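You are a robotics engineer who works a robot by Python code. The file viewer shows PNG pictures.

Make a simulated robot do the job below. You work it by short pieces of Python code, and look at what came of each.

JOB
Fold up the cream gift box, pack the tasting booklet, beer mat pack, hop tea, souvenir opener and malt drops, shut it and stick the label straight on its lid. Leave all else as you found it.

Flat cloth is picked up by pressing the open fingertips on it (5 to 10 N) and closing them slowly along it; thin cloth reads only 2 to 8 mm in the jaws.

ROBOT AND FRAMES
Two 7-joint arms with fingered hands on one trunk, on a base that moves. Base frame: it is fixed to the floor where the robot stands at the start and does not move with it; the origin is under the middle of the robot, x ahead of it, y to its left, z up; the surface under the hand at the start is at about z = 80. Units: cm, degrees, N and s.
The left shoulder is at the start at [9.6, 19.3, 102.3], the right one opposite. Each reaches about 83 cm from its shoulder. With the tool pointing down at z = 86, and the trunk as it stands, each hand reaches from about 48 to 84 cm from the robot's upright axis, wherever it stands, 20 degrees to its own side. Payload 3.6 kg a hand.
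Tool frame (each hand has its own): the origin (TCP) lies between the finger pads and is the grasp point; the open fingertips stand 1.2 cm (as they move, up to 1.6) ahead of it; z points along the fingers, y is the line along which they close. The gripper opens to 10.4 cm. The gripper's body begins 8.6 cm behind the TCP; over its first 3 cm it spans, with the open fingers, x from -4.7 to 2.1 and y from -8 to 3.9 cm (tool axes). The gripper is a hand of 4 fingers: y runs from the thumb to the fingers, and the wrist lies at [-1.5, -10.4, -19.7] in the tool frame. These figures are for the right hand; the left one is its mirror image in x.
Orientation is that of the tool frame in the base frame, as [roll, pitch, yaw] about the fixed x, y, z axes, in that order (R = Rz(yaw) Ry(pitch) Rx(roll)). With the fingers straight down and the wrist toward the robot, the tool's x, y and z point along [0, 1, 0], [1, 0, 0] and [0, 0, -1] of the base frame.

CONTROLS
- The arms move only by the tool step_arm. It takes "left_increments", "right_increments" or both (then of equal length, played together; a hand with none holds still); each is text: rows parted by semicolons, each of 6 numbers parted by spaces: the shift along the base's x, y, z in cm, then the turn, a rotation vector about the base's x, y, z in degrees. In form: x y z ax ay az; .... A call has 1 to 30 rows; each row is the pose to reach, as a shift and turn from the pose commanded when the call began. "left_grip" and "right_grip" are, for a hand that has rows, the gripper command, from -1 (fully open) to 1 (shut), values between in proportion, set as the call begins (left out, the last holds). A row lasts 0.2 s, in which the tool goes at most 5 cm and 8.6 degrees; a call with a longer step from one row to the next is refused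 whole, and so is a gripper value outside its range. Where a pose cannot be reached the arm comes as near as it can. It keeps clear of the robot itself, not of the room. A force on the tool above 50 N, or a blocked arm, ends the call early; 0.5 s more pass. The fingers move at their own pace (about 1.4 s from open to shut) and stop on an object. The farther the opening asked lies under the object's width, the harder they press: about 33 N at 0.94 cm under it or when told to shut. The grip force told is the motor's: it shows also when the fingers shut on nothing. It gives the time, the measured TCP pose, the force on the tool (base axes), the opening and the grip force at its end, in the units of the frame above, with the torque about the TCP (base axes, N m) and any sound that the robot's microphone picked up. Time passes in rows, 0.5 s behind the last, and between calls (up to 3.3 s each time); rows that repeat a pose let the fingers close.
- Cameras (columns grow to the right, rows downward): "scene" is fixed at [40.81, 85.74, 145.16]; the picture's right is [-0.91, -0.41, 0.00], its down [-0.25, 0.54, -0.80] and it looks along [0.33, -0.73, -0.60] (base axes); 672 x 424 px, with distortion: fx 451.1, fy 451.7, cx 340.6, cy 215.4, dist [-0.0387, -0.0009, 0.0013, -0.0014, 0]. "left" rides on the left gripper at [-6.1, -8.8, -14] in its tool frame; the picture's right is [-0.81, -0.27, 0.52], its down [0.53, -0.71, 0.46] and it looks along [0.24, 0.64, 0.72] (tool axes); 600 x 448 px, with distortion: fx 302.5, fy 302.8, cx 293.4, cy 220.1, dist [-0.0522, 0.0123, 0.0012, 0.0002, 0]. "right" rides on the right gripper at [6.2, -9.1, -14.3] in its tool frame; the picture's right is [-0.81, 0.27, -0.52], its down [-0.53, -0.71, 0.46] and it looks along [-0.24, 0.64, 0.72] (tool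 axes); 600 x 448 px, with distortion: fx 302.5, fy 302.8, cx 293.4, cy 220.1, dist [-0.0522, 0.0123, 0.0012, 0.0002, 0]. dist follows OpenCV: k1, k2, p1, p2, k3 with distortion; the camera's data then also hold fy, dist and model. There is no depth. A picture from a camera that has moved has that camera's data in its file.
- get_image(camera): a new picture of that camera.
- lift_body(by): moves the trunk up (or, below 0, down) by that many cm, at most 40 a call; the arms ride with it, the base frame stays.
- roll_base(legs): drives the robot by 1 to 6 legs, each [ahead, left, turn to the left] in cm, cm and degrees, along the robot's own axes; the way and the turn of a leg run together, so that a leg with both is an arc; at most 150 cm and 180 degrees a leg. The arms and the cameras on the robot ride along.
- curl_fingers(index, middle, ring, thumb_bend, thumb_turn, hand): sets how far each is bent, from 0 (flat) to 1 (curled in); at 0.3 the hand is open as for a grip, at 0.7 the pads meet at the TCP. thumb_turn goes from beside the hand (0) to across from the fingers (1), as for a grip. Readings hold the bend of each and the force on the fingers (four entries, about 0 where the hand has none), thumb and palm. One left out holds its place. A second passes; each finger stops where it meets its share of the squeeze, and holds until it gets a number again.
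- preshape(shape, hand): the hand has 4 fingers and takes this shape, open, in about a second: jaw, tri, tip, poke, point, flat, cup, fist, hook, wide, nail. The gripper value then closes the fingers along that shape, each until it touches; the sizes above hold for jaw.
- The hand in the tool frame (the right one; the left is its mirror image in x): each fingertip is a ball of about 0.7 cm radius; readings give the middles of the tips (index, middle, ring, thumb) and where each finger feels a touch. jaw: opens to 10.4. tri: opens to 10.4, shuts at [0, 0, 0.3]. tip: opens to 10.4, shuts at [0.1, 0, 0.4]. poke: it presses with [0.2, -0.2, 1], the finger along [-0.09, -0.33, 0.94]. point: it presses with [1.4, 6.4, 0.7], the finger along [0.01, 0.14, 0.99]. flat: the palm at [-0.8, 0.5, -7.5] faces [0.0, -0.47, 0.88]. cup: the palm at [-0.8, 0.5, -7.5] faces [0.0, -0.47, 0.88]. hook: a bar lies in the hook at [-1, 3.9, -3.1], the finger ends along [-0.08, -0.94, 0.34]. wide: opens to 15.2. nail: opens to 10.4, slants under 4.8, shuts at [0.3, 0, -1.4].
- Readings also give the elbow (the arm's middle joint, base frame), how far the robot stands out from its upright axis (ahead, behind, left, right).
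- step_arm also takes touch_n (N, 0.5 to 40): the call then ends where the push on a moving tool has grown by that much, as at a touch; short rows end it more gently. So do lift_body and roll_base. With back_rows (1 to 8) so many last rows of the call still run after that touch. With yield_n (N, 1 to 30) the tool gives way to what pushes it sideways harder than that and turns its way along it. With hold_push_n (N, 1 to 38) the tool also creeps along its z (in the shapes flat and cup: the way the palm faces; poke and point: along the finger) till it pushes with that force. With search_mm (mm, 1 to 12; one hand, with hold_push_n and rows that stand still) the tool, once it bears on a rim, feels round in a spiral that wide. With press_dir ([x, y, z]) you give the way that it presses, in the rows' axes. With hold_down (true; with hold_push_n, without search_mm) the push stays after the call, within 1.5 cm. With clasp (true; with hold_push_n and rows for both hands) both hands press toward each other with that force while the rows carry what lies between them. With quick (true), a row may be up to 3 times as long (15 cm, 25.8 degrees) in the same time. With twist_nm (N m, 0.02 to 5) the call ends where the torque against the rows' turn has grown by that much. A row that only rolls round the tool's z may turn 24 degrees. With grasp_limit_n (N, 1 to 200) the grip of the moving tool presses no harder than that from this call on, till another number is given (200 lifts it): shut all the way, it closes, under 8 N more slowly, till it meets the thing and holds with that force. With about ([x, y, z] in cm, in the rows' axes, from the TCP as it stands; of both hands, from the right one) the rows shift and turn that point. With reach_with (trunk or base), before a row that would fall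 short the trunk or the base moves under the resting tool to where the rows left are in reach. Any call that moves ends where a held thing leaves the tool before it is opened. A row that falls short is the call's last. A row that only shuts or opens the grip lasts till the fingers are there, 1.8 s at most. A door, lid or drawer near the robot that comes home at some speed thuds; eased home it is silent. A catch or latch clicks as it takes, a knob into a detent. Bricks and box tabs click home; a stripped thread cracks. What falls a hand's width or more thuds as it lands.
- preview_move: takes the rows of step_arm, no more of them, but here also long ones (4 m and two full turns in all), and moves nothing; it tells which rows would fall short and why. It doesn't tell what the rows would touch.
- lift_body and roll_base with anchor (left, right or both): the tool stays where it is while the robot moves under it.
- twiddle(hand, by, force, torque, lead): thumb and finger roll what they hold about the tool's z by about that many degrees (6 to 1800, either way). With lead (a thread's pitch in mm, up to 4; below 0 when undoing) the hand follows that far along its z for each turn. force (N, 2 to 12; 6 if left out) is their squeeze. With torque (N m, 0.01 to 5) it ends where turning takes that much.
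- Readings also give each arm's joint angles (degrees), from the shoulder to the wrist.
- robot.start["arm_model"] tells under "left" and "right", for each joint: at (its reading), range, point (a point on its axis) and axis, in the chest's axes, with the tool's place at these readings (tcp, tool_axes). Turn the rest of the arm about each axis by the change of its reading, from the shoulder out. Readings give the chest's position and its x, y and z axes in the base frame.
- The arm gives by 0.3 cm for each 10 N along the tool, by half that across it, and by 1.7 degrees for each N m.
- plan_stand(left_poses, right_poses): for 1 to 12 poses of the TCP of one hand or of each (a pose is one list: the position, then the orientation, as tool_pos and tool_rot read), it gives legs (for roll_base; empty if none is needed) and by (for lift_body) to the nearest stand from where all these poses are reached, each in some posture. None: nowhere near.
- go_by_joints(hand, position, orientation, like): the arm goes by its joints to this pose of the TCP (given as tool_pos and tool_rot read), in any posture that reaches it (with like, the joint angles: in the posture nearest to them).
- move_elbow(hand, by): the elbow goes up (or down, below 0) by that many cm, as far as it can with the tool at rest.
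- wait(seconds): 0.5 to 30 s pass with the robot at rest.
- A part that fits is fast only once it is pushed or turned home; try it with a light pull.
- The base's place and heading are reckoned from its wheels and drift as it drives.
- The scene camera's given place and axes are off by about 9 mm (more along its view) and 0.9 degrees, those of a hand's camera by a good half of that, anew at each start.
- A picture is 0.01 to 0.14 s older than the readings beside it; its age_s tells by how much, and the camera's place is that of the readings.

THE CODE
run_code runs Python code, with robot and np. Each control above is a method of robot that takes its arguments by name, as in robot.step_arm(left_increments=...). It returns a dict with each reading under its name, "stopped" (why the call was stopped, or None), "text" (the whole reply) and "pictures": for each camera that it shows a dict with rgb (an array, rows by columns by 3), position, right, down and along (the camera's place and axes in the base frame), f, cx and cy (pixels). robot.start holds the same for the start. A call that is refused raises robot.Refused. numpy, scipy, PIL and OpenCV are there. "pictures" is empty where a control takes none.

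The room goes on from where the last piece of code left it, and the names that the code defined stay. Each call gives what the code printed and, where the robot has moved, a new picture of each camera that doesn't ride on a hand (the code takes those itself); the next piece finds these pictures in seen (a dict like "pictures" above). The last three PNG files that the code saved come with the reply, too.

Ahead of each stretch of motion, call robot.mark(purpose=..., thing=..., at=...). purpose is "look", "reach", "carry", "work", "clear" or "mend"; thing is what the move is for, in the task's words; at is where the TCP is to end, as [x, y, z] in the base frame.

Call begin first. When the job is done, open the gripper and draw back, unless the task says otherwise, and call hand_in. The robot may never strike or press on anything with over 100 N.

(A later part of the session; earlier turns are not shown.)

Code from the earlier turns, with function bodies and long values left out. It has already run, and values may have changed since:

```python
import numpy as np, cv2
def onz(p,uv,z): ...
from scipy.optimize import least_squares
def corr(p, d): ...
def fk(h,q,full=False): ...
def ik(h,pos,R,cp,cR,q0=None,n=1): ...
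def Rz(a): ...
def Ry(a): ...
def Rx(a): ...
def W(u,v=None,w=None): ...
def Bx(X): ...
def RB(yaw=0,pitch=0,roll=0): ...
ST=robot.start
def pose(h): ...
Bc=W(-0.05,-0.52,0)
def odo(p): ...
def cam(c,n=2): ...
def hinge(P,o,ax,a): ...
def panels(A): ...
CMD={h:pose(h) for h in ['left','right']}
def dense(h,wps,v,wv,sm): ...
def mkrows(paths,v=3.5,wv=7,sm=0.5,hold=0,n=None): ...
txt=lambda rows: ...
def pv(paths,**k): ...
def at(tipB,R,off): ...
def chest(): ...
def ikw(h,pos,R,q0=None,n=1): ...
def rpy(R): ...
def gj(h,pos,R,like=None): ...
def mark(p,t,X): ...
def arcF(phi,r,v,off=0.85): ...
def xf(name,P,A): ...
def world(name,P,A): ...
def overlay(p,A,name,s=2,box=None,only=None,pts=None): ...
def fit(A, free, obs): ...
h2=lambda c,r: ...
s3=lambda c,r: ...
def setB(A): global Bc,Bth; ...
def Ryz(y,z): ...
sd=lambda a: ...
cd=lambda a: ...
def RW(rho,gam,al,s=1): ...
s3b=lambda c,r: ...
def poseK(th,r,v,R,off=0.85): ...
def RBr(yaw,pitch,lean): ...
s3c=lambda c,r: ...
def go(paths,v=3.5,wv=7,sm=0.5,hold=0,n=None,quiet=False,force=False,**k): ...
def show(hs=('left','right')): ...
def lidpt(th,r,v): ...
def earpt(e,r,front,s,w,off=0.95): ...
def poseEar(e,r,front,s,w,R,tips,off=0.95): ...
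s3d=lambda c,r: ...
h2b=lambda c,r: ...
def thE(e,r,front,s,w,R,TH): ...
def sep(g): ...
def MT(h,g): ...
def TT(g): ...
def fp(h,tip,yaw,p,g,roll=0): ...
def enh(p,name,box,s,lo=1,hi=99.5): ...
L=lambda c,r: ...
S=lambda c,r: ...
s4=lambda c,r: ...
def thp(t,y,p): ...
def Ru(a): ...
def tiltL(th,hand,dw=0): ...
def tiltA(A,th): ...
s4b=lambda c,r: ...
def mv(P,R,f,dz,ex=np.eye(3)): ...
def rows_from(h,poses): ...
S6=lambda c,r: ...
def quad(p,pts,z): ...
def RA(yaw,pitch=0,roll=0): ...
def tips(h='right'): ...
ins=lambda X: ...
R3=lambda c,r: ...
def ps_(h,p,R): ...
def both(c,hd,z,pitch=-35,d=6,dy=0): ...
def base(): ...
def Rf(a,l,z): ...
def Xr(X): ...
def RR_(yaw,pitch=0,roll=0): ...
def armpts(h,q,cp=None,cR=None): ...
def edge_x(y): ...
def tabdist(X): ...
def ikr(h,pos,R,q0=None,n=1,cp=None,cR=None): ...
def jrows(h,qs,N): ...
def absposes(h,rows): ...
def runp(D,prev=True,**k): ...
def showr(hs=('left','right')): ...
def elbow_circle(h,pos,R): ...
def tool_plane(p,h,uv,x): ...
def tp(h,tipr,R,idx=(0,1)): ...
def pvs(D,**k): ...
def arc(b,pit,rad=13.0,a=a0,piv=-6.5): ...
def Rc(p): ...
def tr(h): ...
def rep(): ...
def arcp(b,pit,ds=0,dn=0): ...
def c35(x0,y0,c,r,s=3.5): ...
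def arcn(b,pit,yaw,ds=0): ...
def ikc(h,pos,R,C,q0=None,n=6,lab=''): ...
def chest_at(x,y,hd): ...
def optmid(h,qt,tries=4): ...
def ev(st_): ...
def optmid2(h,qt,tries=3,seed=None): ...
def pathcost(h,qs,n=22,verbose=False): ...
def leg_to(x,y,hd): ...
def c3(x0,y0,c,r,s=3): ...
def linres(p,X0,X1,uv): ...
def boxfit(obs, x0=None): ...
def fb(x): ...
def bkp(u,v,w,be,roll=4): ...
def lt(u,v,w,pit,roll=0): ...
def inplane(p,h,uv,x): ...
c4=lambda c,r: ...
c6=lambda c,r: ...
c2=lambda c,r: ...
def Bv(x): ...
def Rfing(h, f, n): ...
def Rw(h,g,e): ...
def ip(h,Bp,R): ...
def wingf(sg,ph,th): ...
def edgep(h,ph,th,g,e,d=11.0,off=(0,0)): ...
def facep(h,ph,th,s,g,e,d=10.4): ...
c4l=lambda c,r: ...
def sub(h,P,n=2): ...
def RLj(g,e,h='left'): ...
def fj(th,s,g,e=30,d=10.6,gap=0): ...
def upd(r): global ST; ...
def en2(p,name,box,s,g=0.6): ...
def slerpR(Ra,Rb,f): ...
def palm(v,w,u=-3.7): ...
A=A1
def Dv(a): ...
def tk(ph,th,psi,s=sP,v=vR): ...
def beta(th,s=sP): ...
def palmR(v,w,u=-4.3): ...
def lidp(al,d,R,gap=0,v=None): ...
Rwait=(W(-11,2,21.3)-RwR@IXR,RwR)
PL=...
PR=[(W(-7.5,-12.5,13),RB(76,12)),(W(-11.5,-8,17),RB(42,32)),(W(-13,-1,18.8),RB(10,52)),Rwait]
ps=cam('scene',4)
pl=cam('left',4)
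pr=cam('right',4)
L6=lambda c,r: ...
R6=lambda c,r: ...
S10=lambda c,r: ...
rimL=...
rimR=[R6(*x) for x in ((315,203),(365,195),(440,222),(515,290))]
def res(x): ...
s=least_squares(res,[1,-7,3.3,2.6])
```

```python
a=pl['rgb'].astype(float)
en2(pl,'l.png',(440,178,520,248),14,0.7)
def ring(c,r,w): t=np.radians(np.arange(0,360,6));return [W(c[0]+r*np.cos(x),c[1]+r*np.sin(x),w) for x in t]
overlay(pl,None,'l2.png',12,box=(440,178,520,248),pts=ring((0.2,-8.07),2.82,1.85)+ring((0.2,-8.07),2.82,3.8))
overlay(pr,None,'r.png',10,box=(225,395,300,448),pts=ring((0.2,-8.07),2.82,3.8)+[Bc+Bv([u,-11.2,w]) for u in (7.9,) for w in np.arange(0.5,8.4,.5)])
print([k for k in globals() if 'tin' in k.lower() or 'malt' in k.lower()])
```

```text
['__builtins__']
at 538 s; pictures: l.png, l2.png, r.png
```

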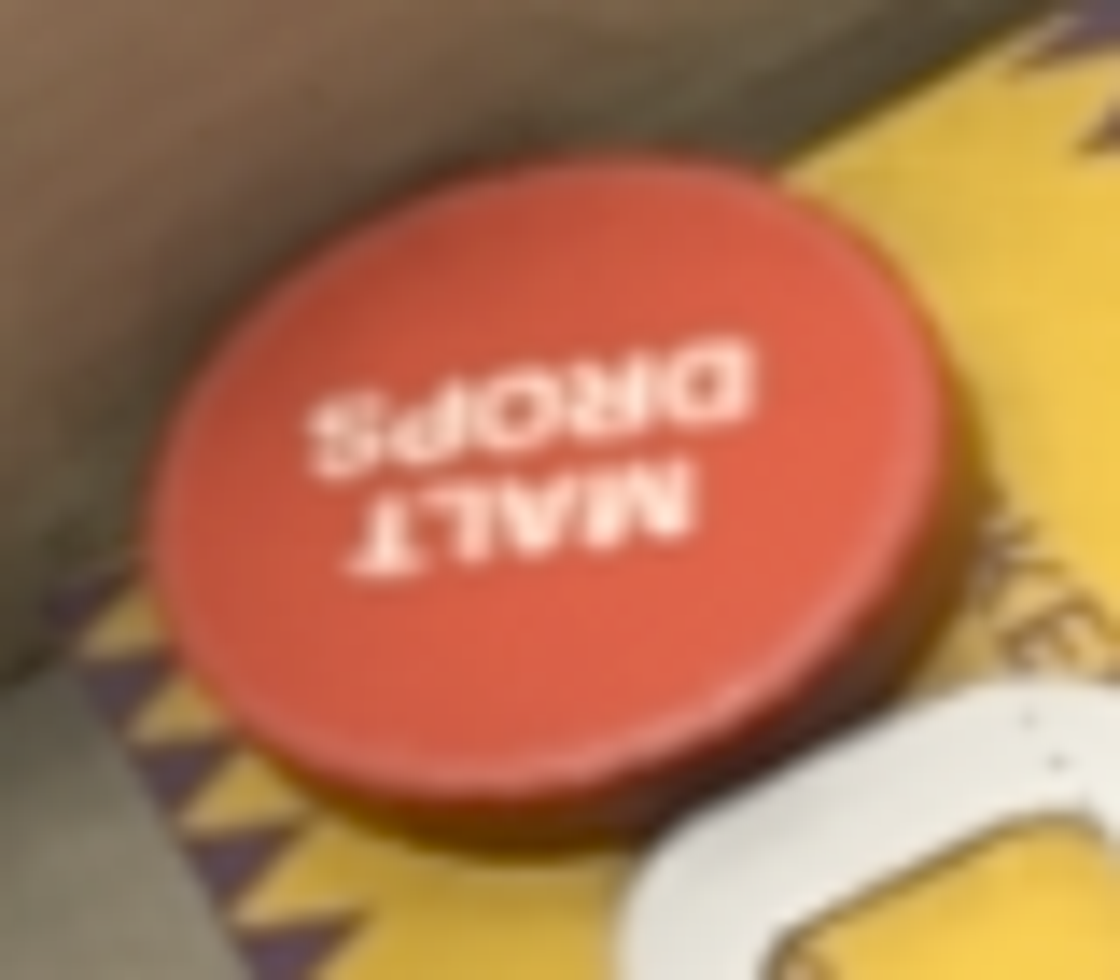

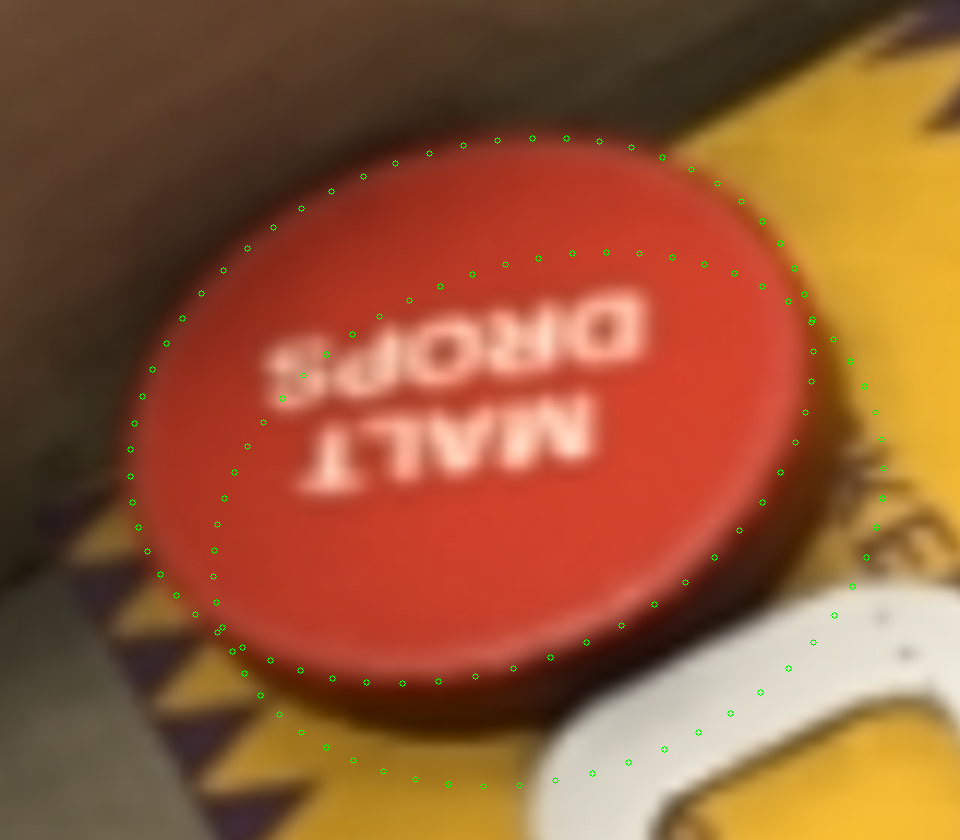

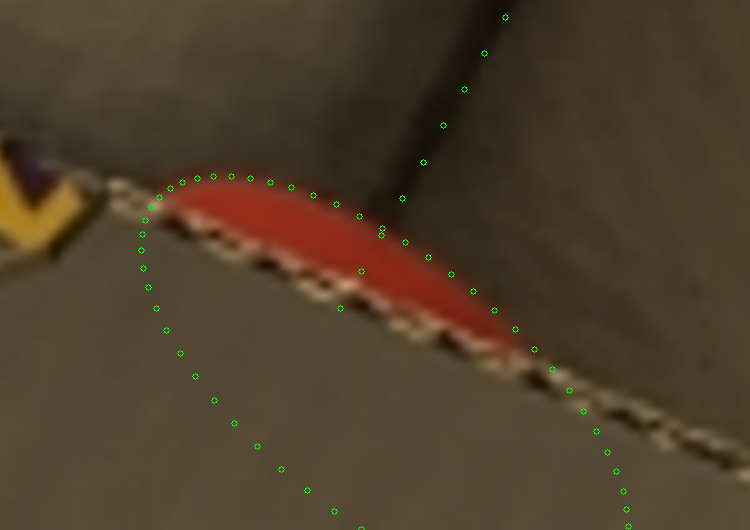

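```python
Rt_=RB(25,14)
def onTin(w,v=-7.1): return (W(0.2,v,w)-Rt_@np.array([0,-0.1,0.3]),Rt_)
P=[(W(-8,-2,16),RB(12,38)),(W(-1.5,-6.3,10.5),RB(23,17)),onTin(5.1)]
print(pvs({'right':P}))
mark('reach','malt drops',P[-1][0])
r=go({'right':P},v=3,wv=6.5,sm=0.6,right_grip=0.94);tips('right')
pr=cam('right',3);pl=cam('left',3);en2(pl,'l.png',(420,150,600,330),5,0.8);overlay(pr,None,'r.png',2,pts=ring((0.2,-8.07),2.82,3.8)+[W(u,-11.2,8.3) for u in np.arange(-7,8.)]+[W(u,-11.2,0.5) for u in np.arange(-7,8.)])
```

```text
ok
t 541.5  
right B [ 0.21 -7.11  5.35] F [ 0.6 -0.1  0. ] w 0.3 ff [0.0, 0.1, 0.1, 0.1, 0.1, 0.1] q [84, 38, -67, 97, 41, -46, 29]
   tips [[0.7, -6.2, 5.1], [1.6, -7.7, 5.2], [2.2, -9.2, 5.6], [-0.5, -7.4, 4.8]]
[70.11, 5.45, 85.15] [165.5, 0.2, 138.6] w 0.3 gf 0.1 bend [0.69, 0.69, 0.69, 0.69, 1.0] 
  [[0.6, 0.76, 0.41], [-1.08, 0.93, 0.37], [-2.7, 0.95, 0.0], [0.05, -0.86, 0.34]] 
  touch None 
  z [84.94, 85.03, 85.4, 84.61]
at 542 s; pictures: scene, l.png, r.png
```

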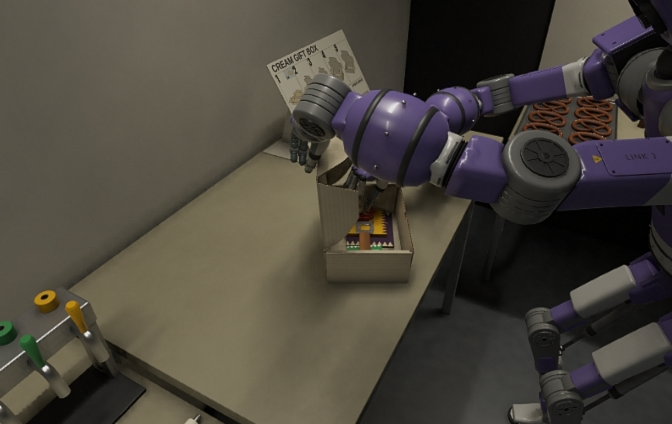

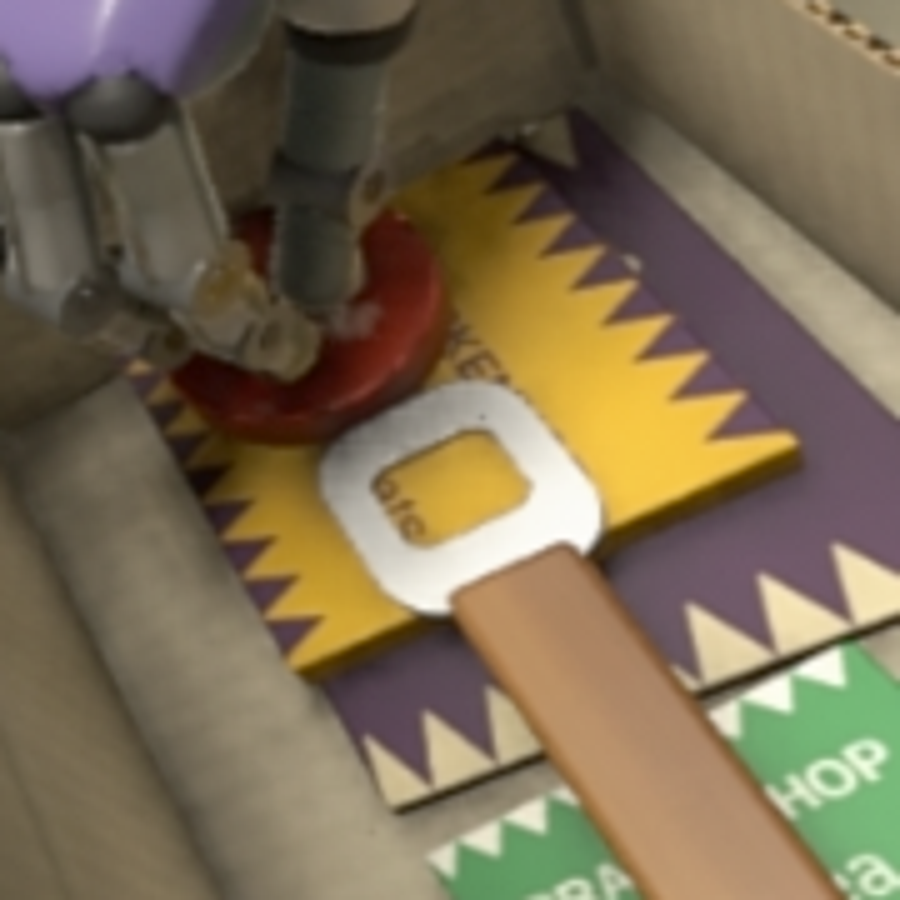

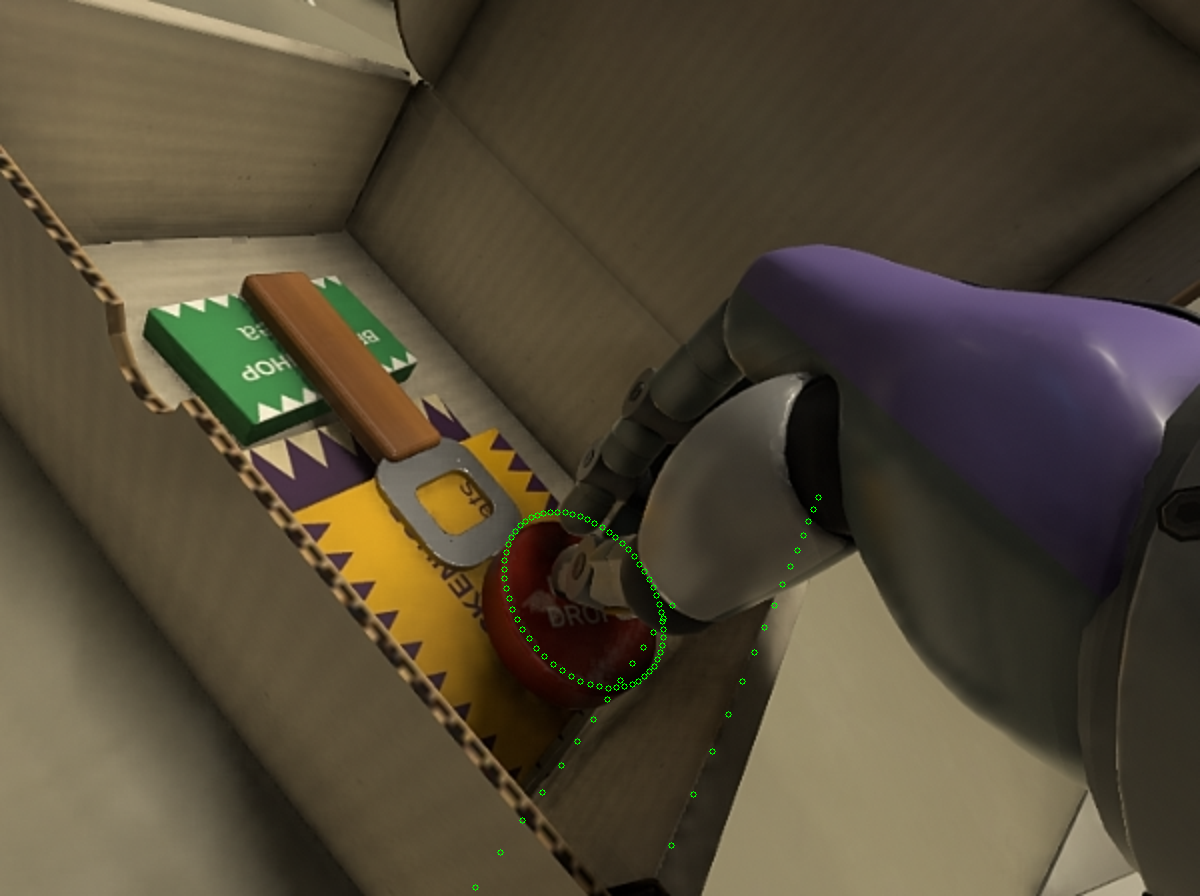

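```python
en2(pr,'r2.png',(30,90,200,140),7,0.8)
mark('work','malt drops',onTin(4.5,-5.8)[0])
rows=np.array([np.r_[Bv([0,y,z]),0,0,0] for y,z in ((0,-0.3),(0,-0.5),(0,-0.6),(0.15,-0.6),(0.55,-0.6),(1.0,-0.6),(1.35,-0.6),(1.5,-0.6))])
r=upd(robot.step_arm(right_increments=txt(rows),hold_push_n=3,press_dir=[0,0,-1]));show(['right']);tips('right')
CMD['right']=pose('right')
pr=cam('right',3);pl=cam('left',3);en2(pl,'l.png',(420,150,600,330),5,0.8);en2(pr,'r.png',(150,180,420,448),3)
```

```text
t 543.6  
right B [ 0.25 -5.75  4.92] F [-0.1 -0.3  3.6] w 0.36 ff [0.1, 0.0, 0.0, 0.1, 3.9, 0.1] q [84, 36, -67, 96, 39, -47, 30]
   tips [[0.8, -4.9, 4.7], [1.6, -6.3, 4.8], [2.2, -7.8, 5.2], [-0.6, -6.1, 4.3]]
[69.6, 6.71, 84.72] [165.4, 0.3, 138.6] w 0.36 gf 0.1 bend [0.69, 0.69, 0.69, 0.69, 1.0] 
  [[0.6, 0.76, 0.41], [-1.08, 0.93, 0.37], [-2.7, 0.95, 0.0], [0.09, -1.05, 0.34]] 
  touch [None, None, None, [0.39, -1.36, 1.16]] 
  z [84.51, 84.6, 84.97, 84.13]
at 544 s; pictures: scene, r2.png, l.png, r.png
```

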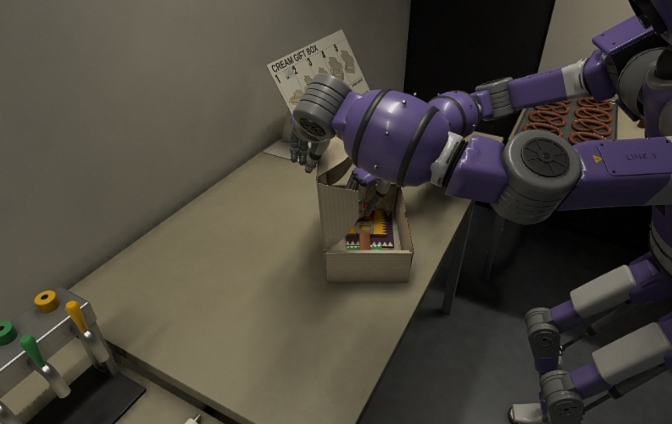

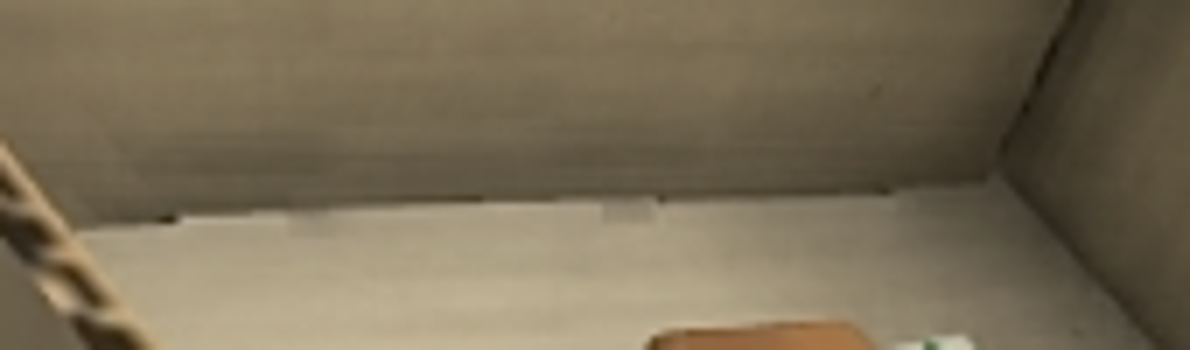

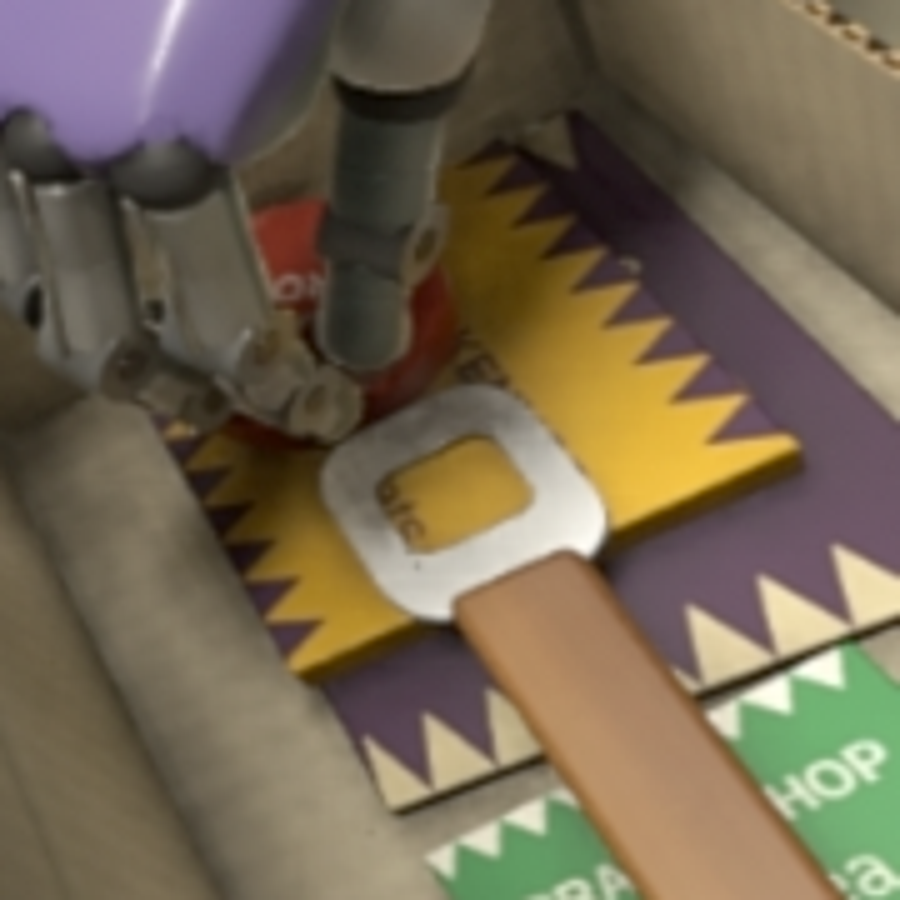

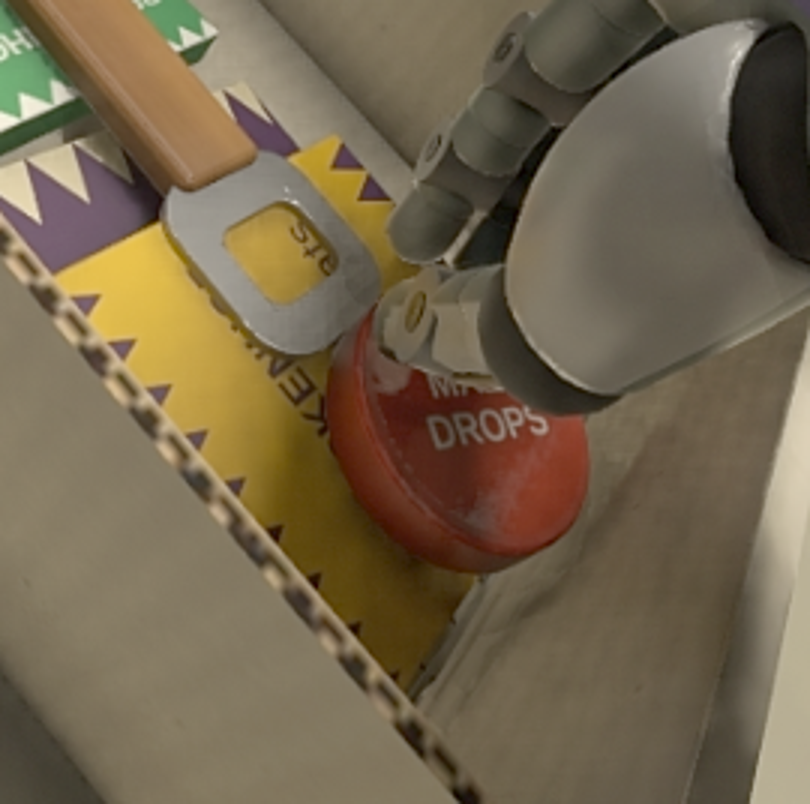

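```python
R3=lambda c,r:c3(150,180,c,r,3);L5=lambda c,r:c3(420,150,c,r,5)
en2(pr,'r.png',(245,270,400,448),6,0.6)
rimR=[R3(*x) for x in ((590,470),(575,520),(540,550),(490,555),(440,530),(395,485),(362,420),(360,360),(585,425))]
rimL=[L5(*x) for x in ((262,213),(310,201),(447,285),(445,335),(415,375))]
def res(x):
    o=[]
    for p,pts in ((pl,rimL),(pr,rimR)):
        for uv in pts:
            X=Bx(onz(p,uv,79.8+x[2]))[0];o.append(np.hypot(X[0]-x[0],X[1]-x[1])-x[3])
    return o
s=least_squares(res,[1,-7,3.3,2.6]);print(s.x.round(2),np.round(s.fun,2))
print('touch w',Bx(pose('right')[0]+pose('right')[1]@np.array(ST['right_touch'][3])))
for uv,w in (((700,770),8.3),((770,490),8.3),((415,705),0.85),((480,625),0.85)): print(Bx(onz(pr,R3(*uv),79.8+w))[0].round(2))
print(Bx(pr['position']))
```

```text
[ 0.18 -8.04  3.49  2.9 ] [-0.01 -0.    0.02  0.16  0.11 -0.   -0.02  0.    0.05  0.02 -0.01 -0.07
 -0.25 -0.01]
touch w [-0.84042751 -5.83665172  3.4526211 ]
[ -6.22 -11.35   8.3 ]
[ -1.63 -11.29   8.3 ]
[ -3.35 -11.03   0.85]
[ -1.15 -11.32   0.85]
[-13.20602927  -5.66007556  15.90475273]
at 544 s; pictures: r.png
```

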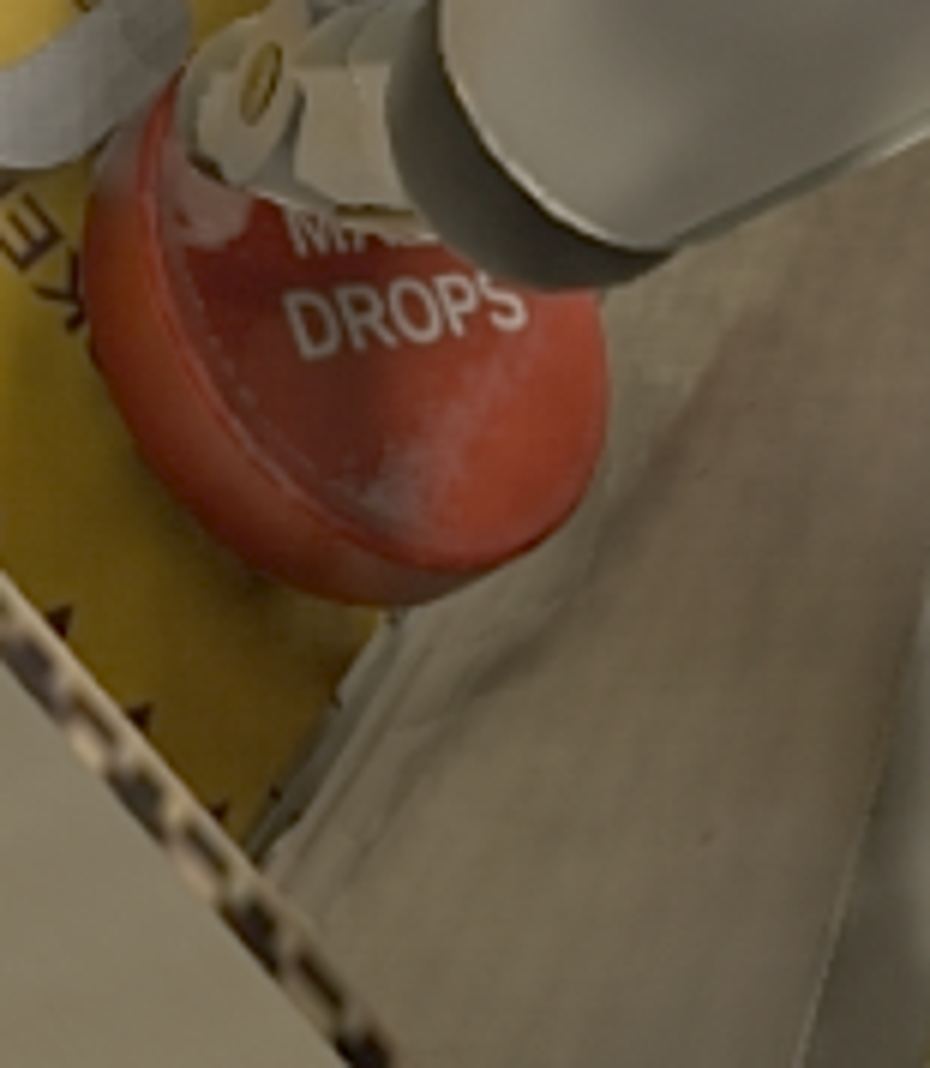

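```python
Rt2=RB(8,12);FC=np.array([-0.25,5.9,0.35])
def padTin(w,v=-7.5,u=0.0): return (W(u,v,w)-Rt2@FC,Rt2)
P=[(W(-1.0,-6.2,9.8),RB(18,13)),(W(-5.2,-7.6,11.5),RB(10,12)),padTin(9.5),padTin(4.7)]
mark('reach','malt drops',P[-1][0])
r=go({'right':P},v=2.3,wv=5,sm=0.4,right_grip=-1);tips('right')
pr=cam('right',2);pl=cam('left',2);en2(pl,'l.png',(420,150,600,330),5,0.8);overlay(pr,None,'r.png',2)
```

```text
t 546.2  
right B [-5.92 -8.01  3.54] F [-0.1  0.5  0.4] w 9.63 ff [0.1, 0.0, 0.0, 0.0, 0.0, 0.0] q [76, 40, -65, 113, 20, -65, 55]
   tips [[-0.3, -6.6, 4.4], [0.0, -8.3, 4.4], [0.3, -9.9, 4.8], [-11.6, -8.8, 2.2]]
[64.85, 2.17, 83.34] [168.0, -0.2, 121.6] w 9.63 gf 0.1 bend [0.31, 0.3, 0.3, 0.34, 0.98] 
  [[0.61, 5.78, 0.31], [-1.11, 5.88, 0.4], [-2.77, 6.07, 0.01], [0.0, -5.93, 0.16]] 
  touch None 
  z [84.24, 84.17, 84.58, 81.95]
at 546 s; pictures: scene, l.png, r.png
```

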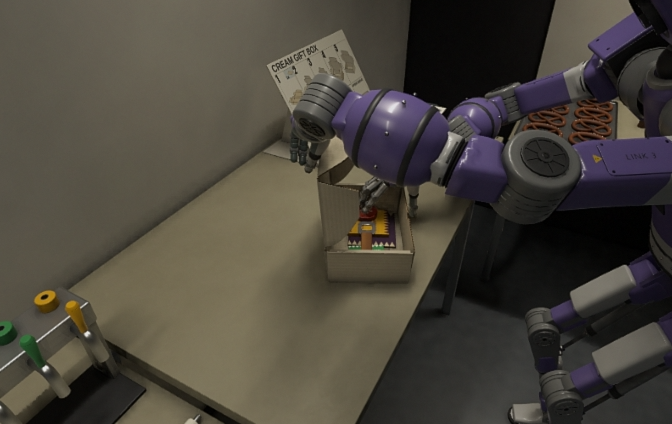

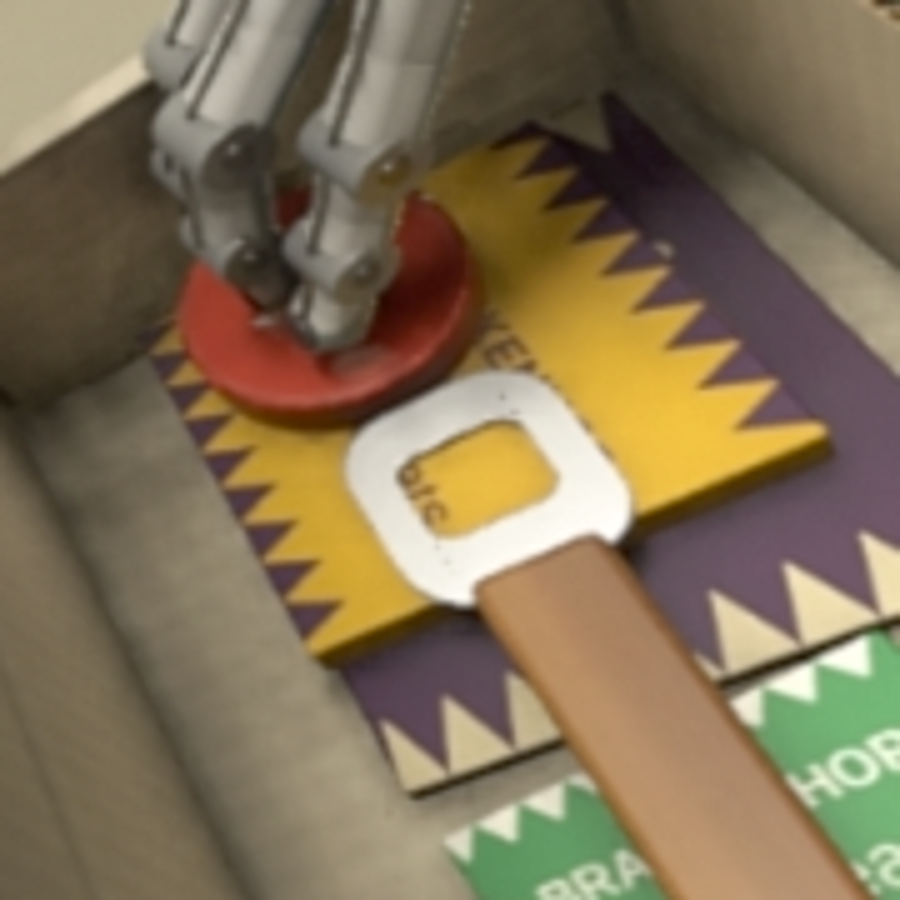

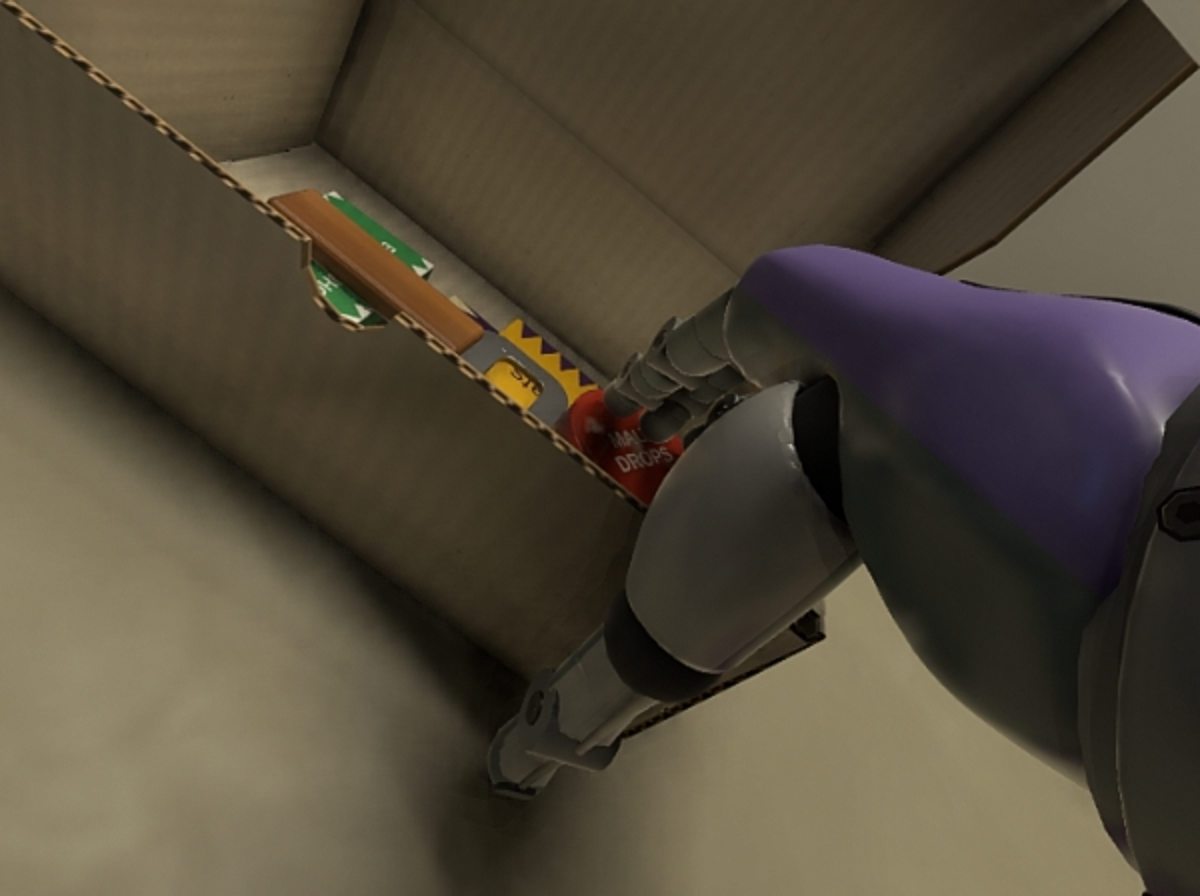

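```python
mark('work','malt drops',padTin(4.2,-6.1)[0])
rows=np.array([np.r_[Bv([0,y,z]),0,0,0] for y,z in ((0,-0.2),(0,-0.3),(0.15,-0.3),(0.55,-0.3),(1.0,-0.3),(1.35,-0.3),(1.5,-0.3))])
r=upd(robot.step_arm(right_increments=txt(rows),hold_push_n=3,press_dir=[0,0,-1]));show(['right']);tips('right')
CMD['right']=pose('right')
pr=cam('right',2);pl=cam('left',2);en2(pl,'l.png',(420,150,600,330),5,0.8);overlay(pl,{**A,'lid':-2.5,'tuck':58},'l2.png',2,only=['lid','K','F','base','sL','sR','wR','tuck'])
```

```text
t 547.9  
right B [-5.84 -6.47  3.08] F [ 1.4 -1.   3.8] w 9.63 ff [0.1, 3.3, 0.0, 0.0, 0.0, 0.1] q [75, 38, -65, 112, 18, -66, 56]
   tips [[-0.3, -5.1, 4.0], [0.2, -6.9, 3.9], [0.4, -8.4, 4.4], [-11.7, -7.2, 1.6]]
[64.31, 3.61, 82.88] [167.6, -0.3, 121.5] w 9.63 gf 0.0 bend [0.31, 0.3, 0.3, 0.34, 0.97] 
  [[0.61, 5.78, 0.31], [-1.2, 5.94, 0.41], [-2.77, 6.07, 0.01], [0.07, -6.04, 0.19]] 
  touch [None, [-1.04, 6.3, 1.06], None, None] 
  z [83.82, 83.75, 84.16, 81.4]
at 548 s; pictures: scene, l.png, l2.png
```

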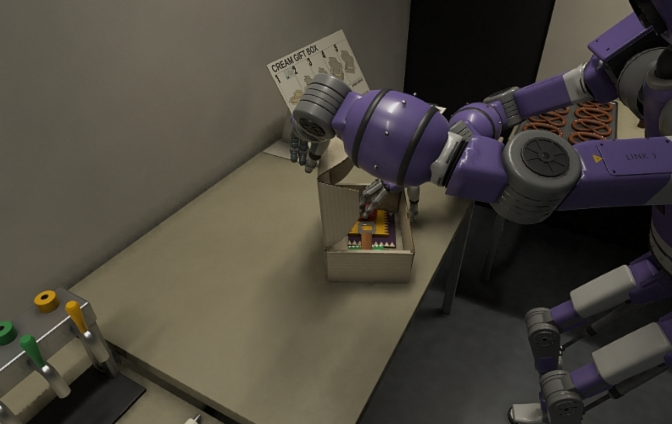

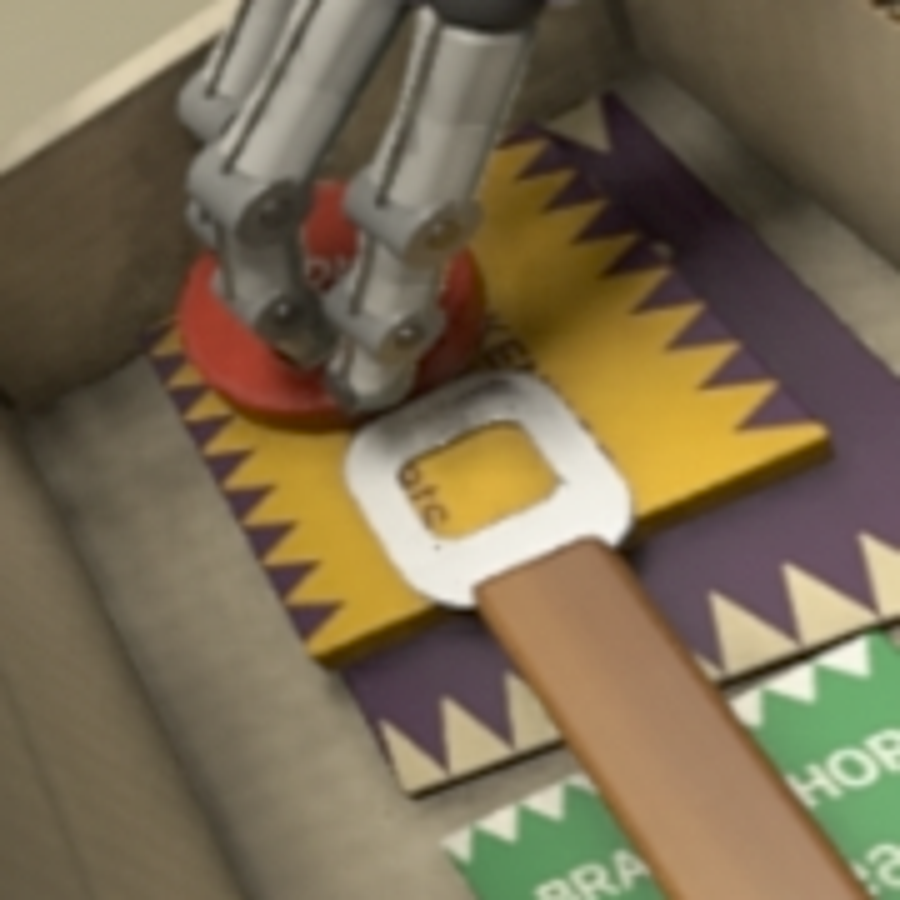

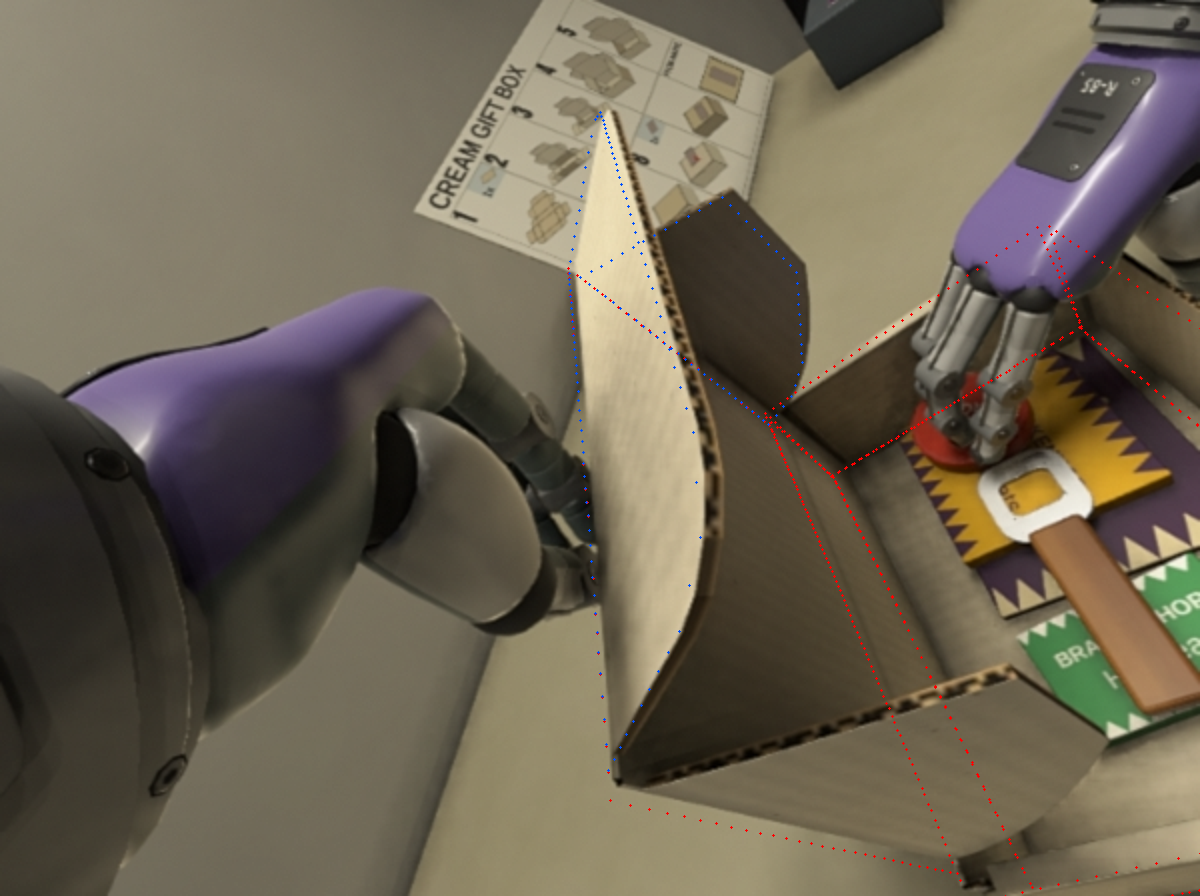

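```python
p0,R0=pose('right');CMD['right']=(p0+[0,0,-0.15],Rt2)
mark('mend','malt drops',W(-8.9,-8.9,2.2))
r=go({'right':[(W(-6.5,-7.0,3.9),Rt2),(W(-8.9,-8.8,3.3),RB(8,13))]},v=1.6,sm=0.3,quiet=True)
r=upd(robot.curl_fingers(index=0.12,middle=0.12,ring=0.1,thumb_bend=0.05,thumb_turn=0.66,hand='right'));show(['right']);tips('right')
```

```text
t 550.2  
right B [-8.88 -8.69  3.39] F [-0.1  0.   0.4] w 14.88 ff [0.0, 0.0, 0.1, 0.1, 0.0, 0.0] q [72, 44, -64, 120, 17, -66, 57]
   tips [[-1.3, -6.6, 6.3], [-0.2, -8.6, 5.9], [-0.5, -10.7, 6.5], [-17.4, -4.8, 3.4]]
[62.41, 0.36, 83.19] [167.4, -0.1, 121.5] w 14.88 gf 0.2 bend [0.11, 0.12, 0.1, 0.1, 0.66] 
  [[1.03, 8.24, -1.15], [-1.13, 8.96, -0.52], [-3.11, 8.54, -1.26], [5.05, -7.66, -1.75]] 
  touch None 
  z [86.11, 85.65, 86.28, 83.24]
at 550 s; pictures: scene
```

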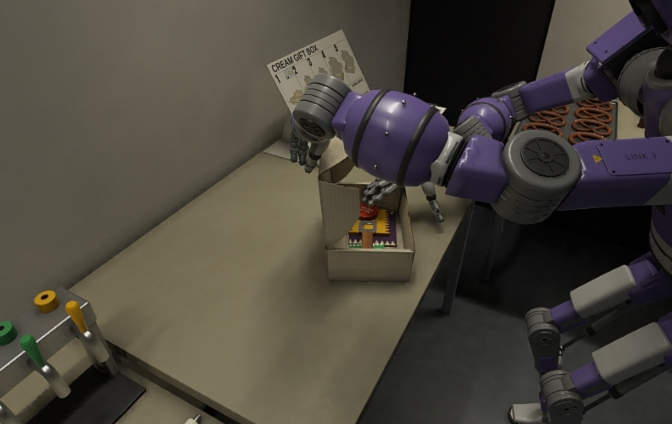

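```python
mark('work','malt drops',W(-8.9,-6.3,1.5))
rows=np.array([np.r_[Bv([0,y,z]),0,0,0] for y,z in ((0.6,-0.6),(0.9,-1.4))])
r=upd(robot.step_arm(right_increments=txt(rows)))
rows=np.array([np.r_[Bv([0,y,z]),0,0,0] for y,z in ((0,-0.2),(0,-0.35),(0,-0.4),(0.2,-0.4),(0.6,-0.4),(1.05,-0.4),(1.4,-0.4),(1.55,-0.4))])
r=upd(robot.step_arm(right_increments=txt(rows),hold_push_n=3,press_dir=[0,0,-1]));show(['right']);tips('right')
CMD['right']=pose('right')
pl=cam('left',2);en2(pl,'l.png',(420,150,600,330),5,0.8)
```

```text
t 553.2  
right B [-8.76 -6.44  1.51] F [-0.3 -1.5  3. ] w 15.02 ff [0.0, 3.3, 0.0, 0.1, 0.0, 0.0] q [69, 39, -65, 117, 11, -66, 58]
   tips [[-1.2, -4.5, 4.5], [-0.1, -6.4, 4.1], [-0.4, -8.5, 4.7], [-17.4, -2.4, 1.5]]
[61.62, 2.47, 81.31] [166.7, -0.2, 121.3] w 15.02 gf 2.0 bend [0.11, 0.12, 0.1, 0.1, 0.66] 
  [[0.95, 8.26, -1.07], [-1.13, 8.96, -0.52], [-3.11, 8.54, -1.26], [5.15, -7.77, -1.78]] 
  touch [None, [-1.1, 8.79, -0.06], None, None] 
  z [84.25, 83.87, 84.49, 81.27]
at 553 s; pictures: scene, l.png
```

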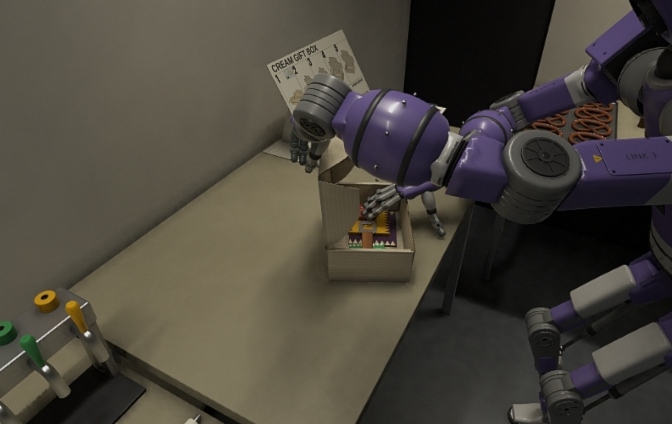

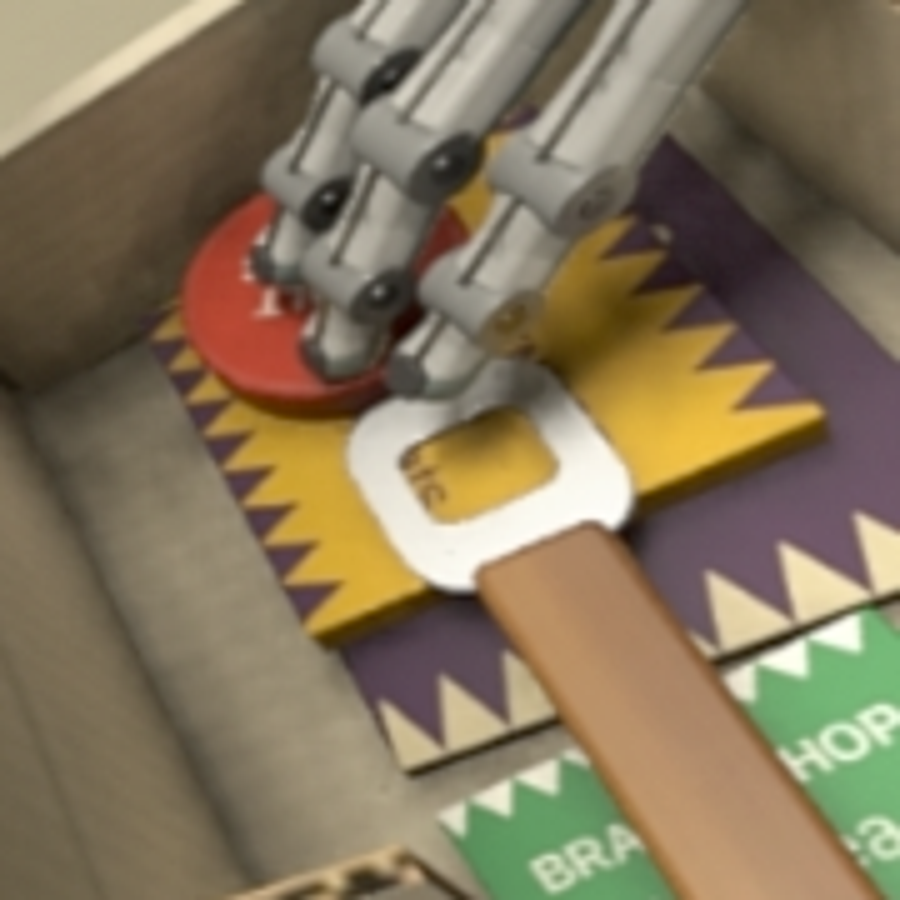

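```python
p0,R0=pose('right');CMD['right']=(p0+[0,0,-0.15],R0)
mark('clear','malt drops',Rwait[0])
r=go({'right':[(W(-8.8,-6.4,4),RB(8,13)),(W(-9.0,-6,9.5),RB(8,18))]},v=3,sm=0.3,quiet=True)
pr1=cam('right',3);en2(pr1,'r1.png',(200,200,420,420),4,0.7)
pl=cam('left',3);en2(pl,'l.png',(420,150,600,330),6,0.8)
r=go({'right':[(W(-10.5,-3,15.5),RB(4,38)),Rwait]},v=3.5,wv=7,sm=0.5,right_grip=0.13)
pr=cam('right',3);pl=cam('left',3);overlay(pr,{**A,'lid':-2.5,'tuck':58},'r.png',2,only=['lid','K','F','base','sR','wR','tuck'])
```

```text
t 556.5  
right B [-13.24   2.17  18.76] F [-0.1 -0.1 -0.6] w 4.42 ff [0.0, 0.0, 0.0, 0.0, 0.0, 0.0] q [63, 26, -77, 135, -50, -84, 68]
   tips [[-11.3, 2.7, 21.0], [-11.3, 1.1, 21.1], [-11.6, -0.7, 21.3], [-14.6, 2.2, 16.1]]
at 557 s; pictures: scene, r1.png, l.png, r.png
```

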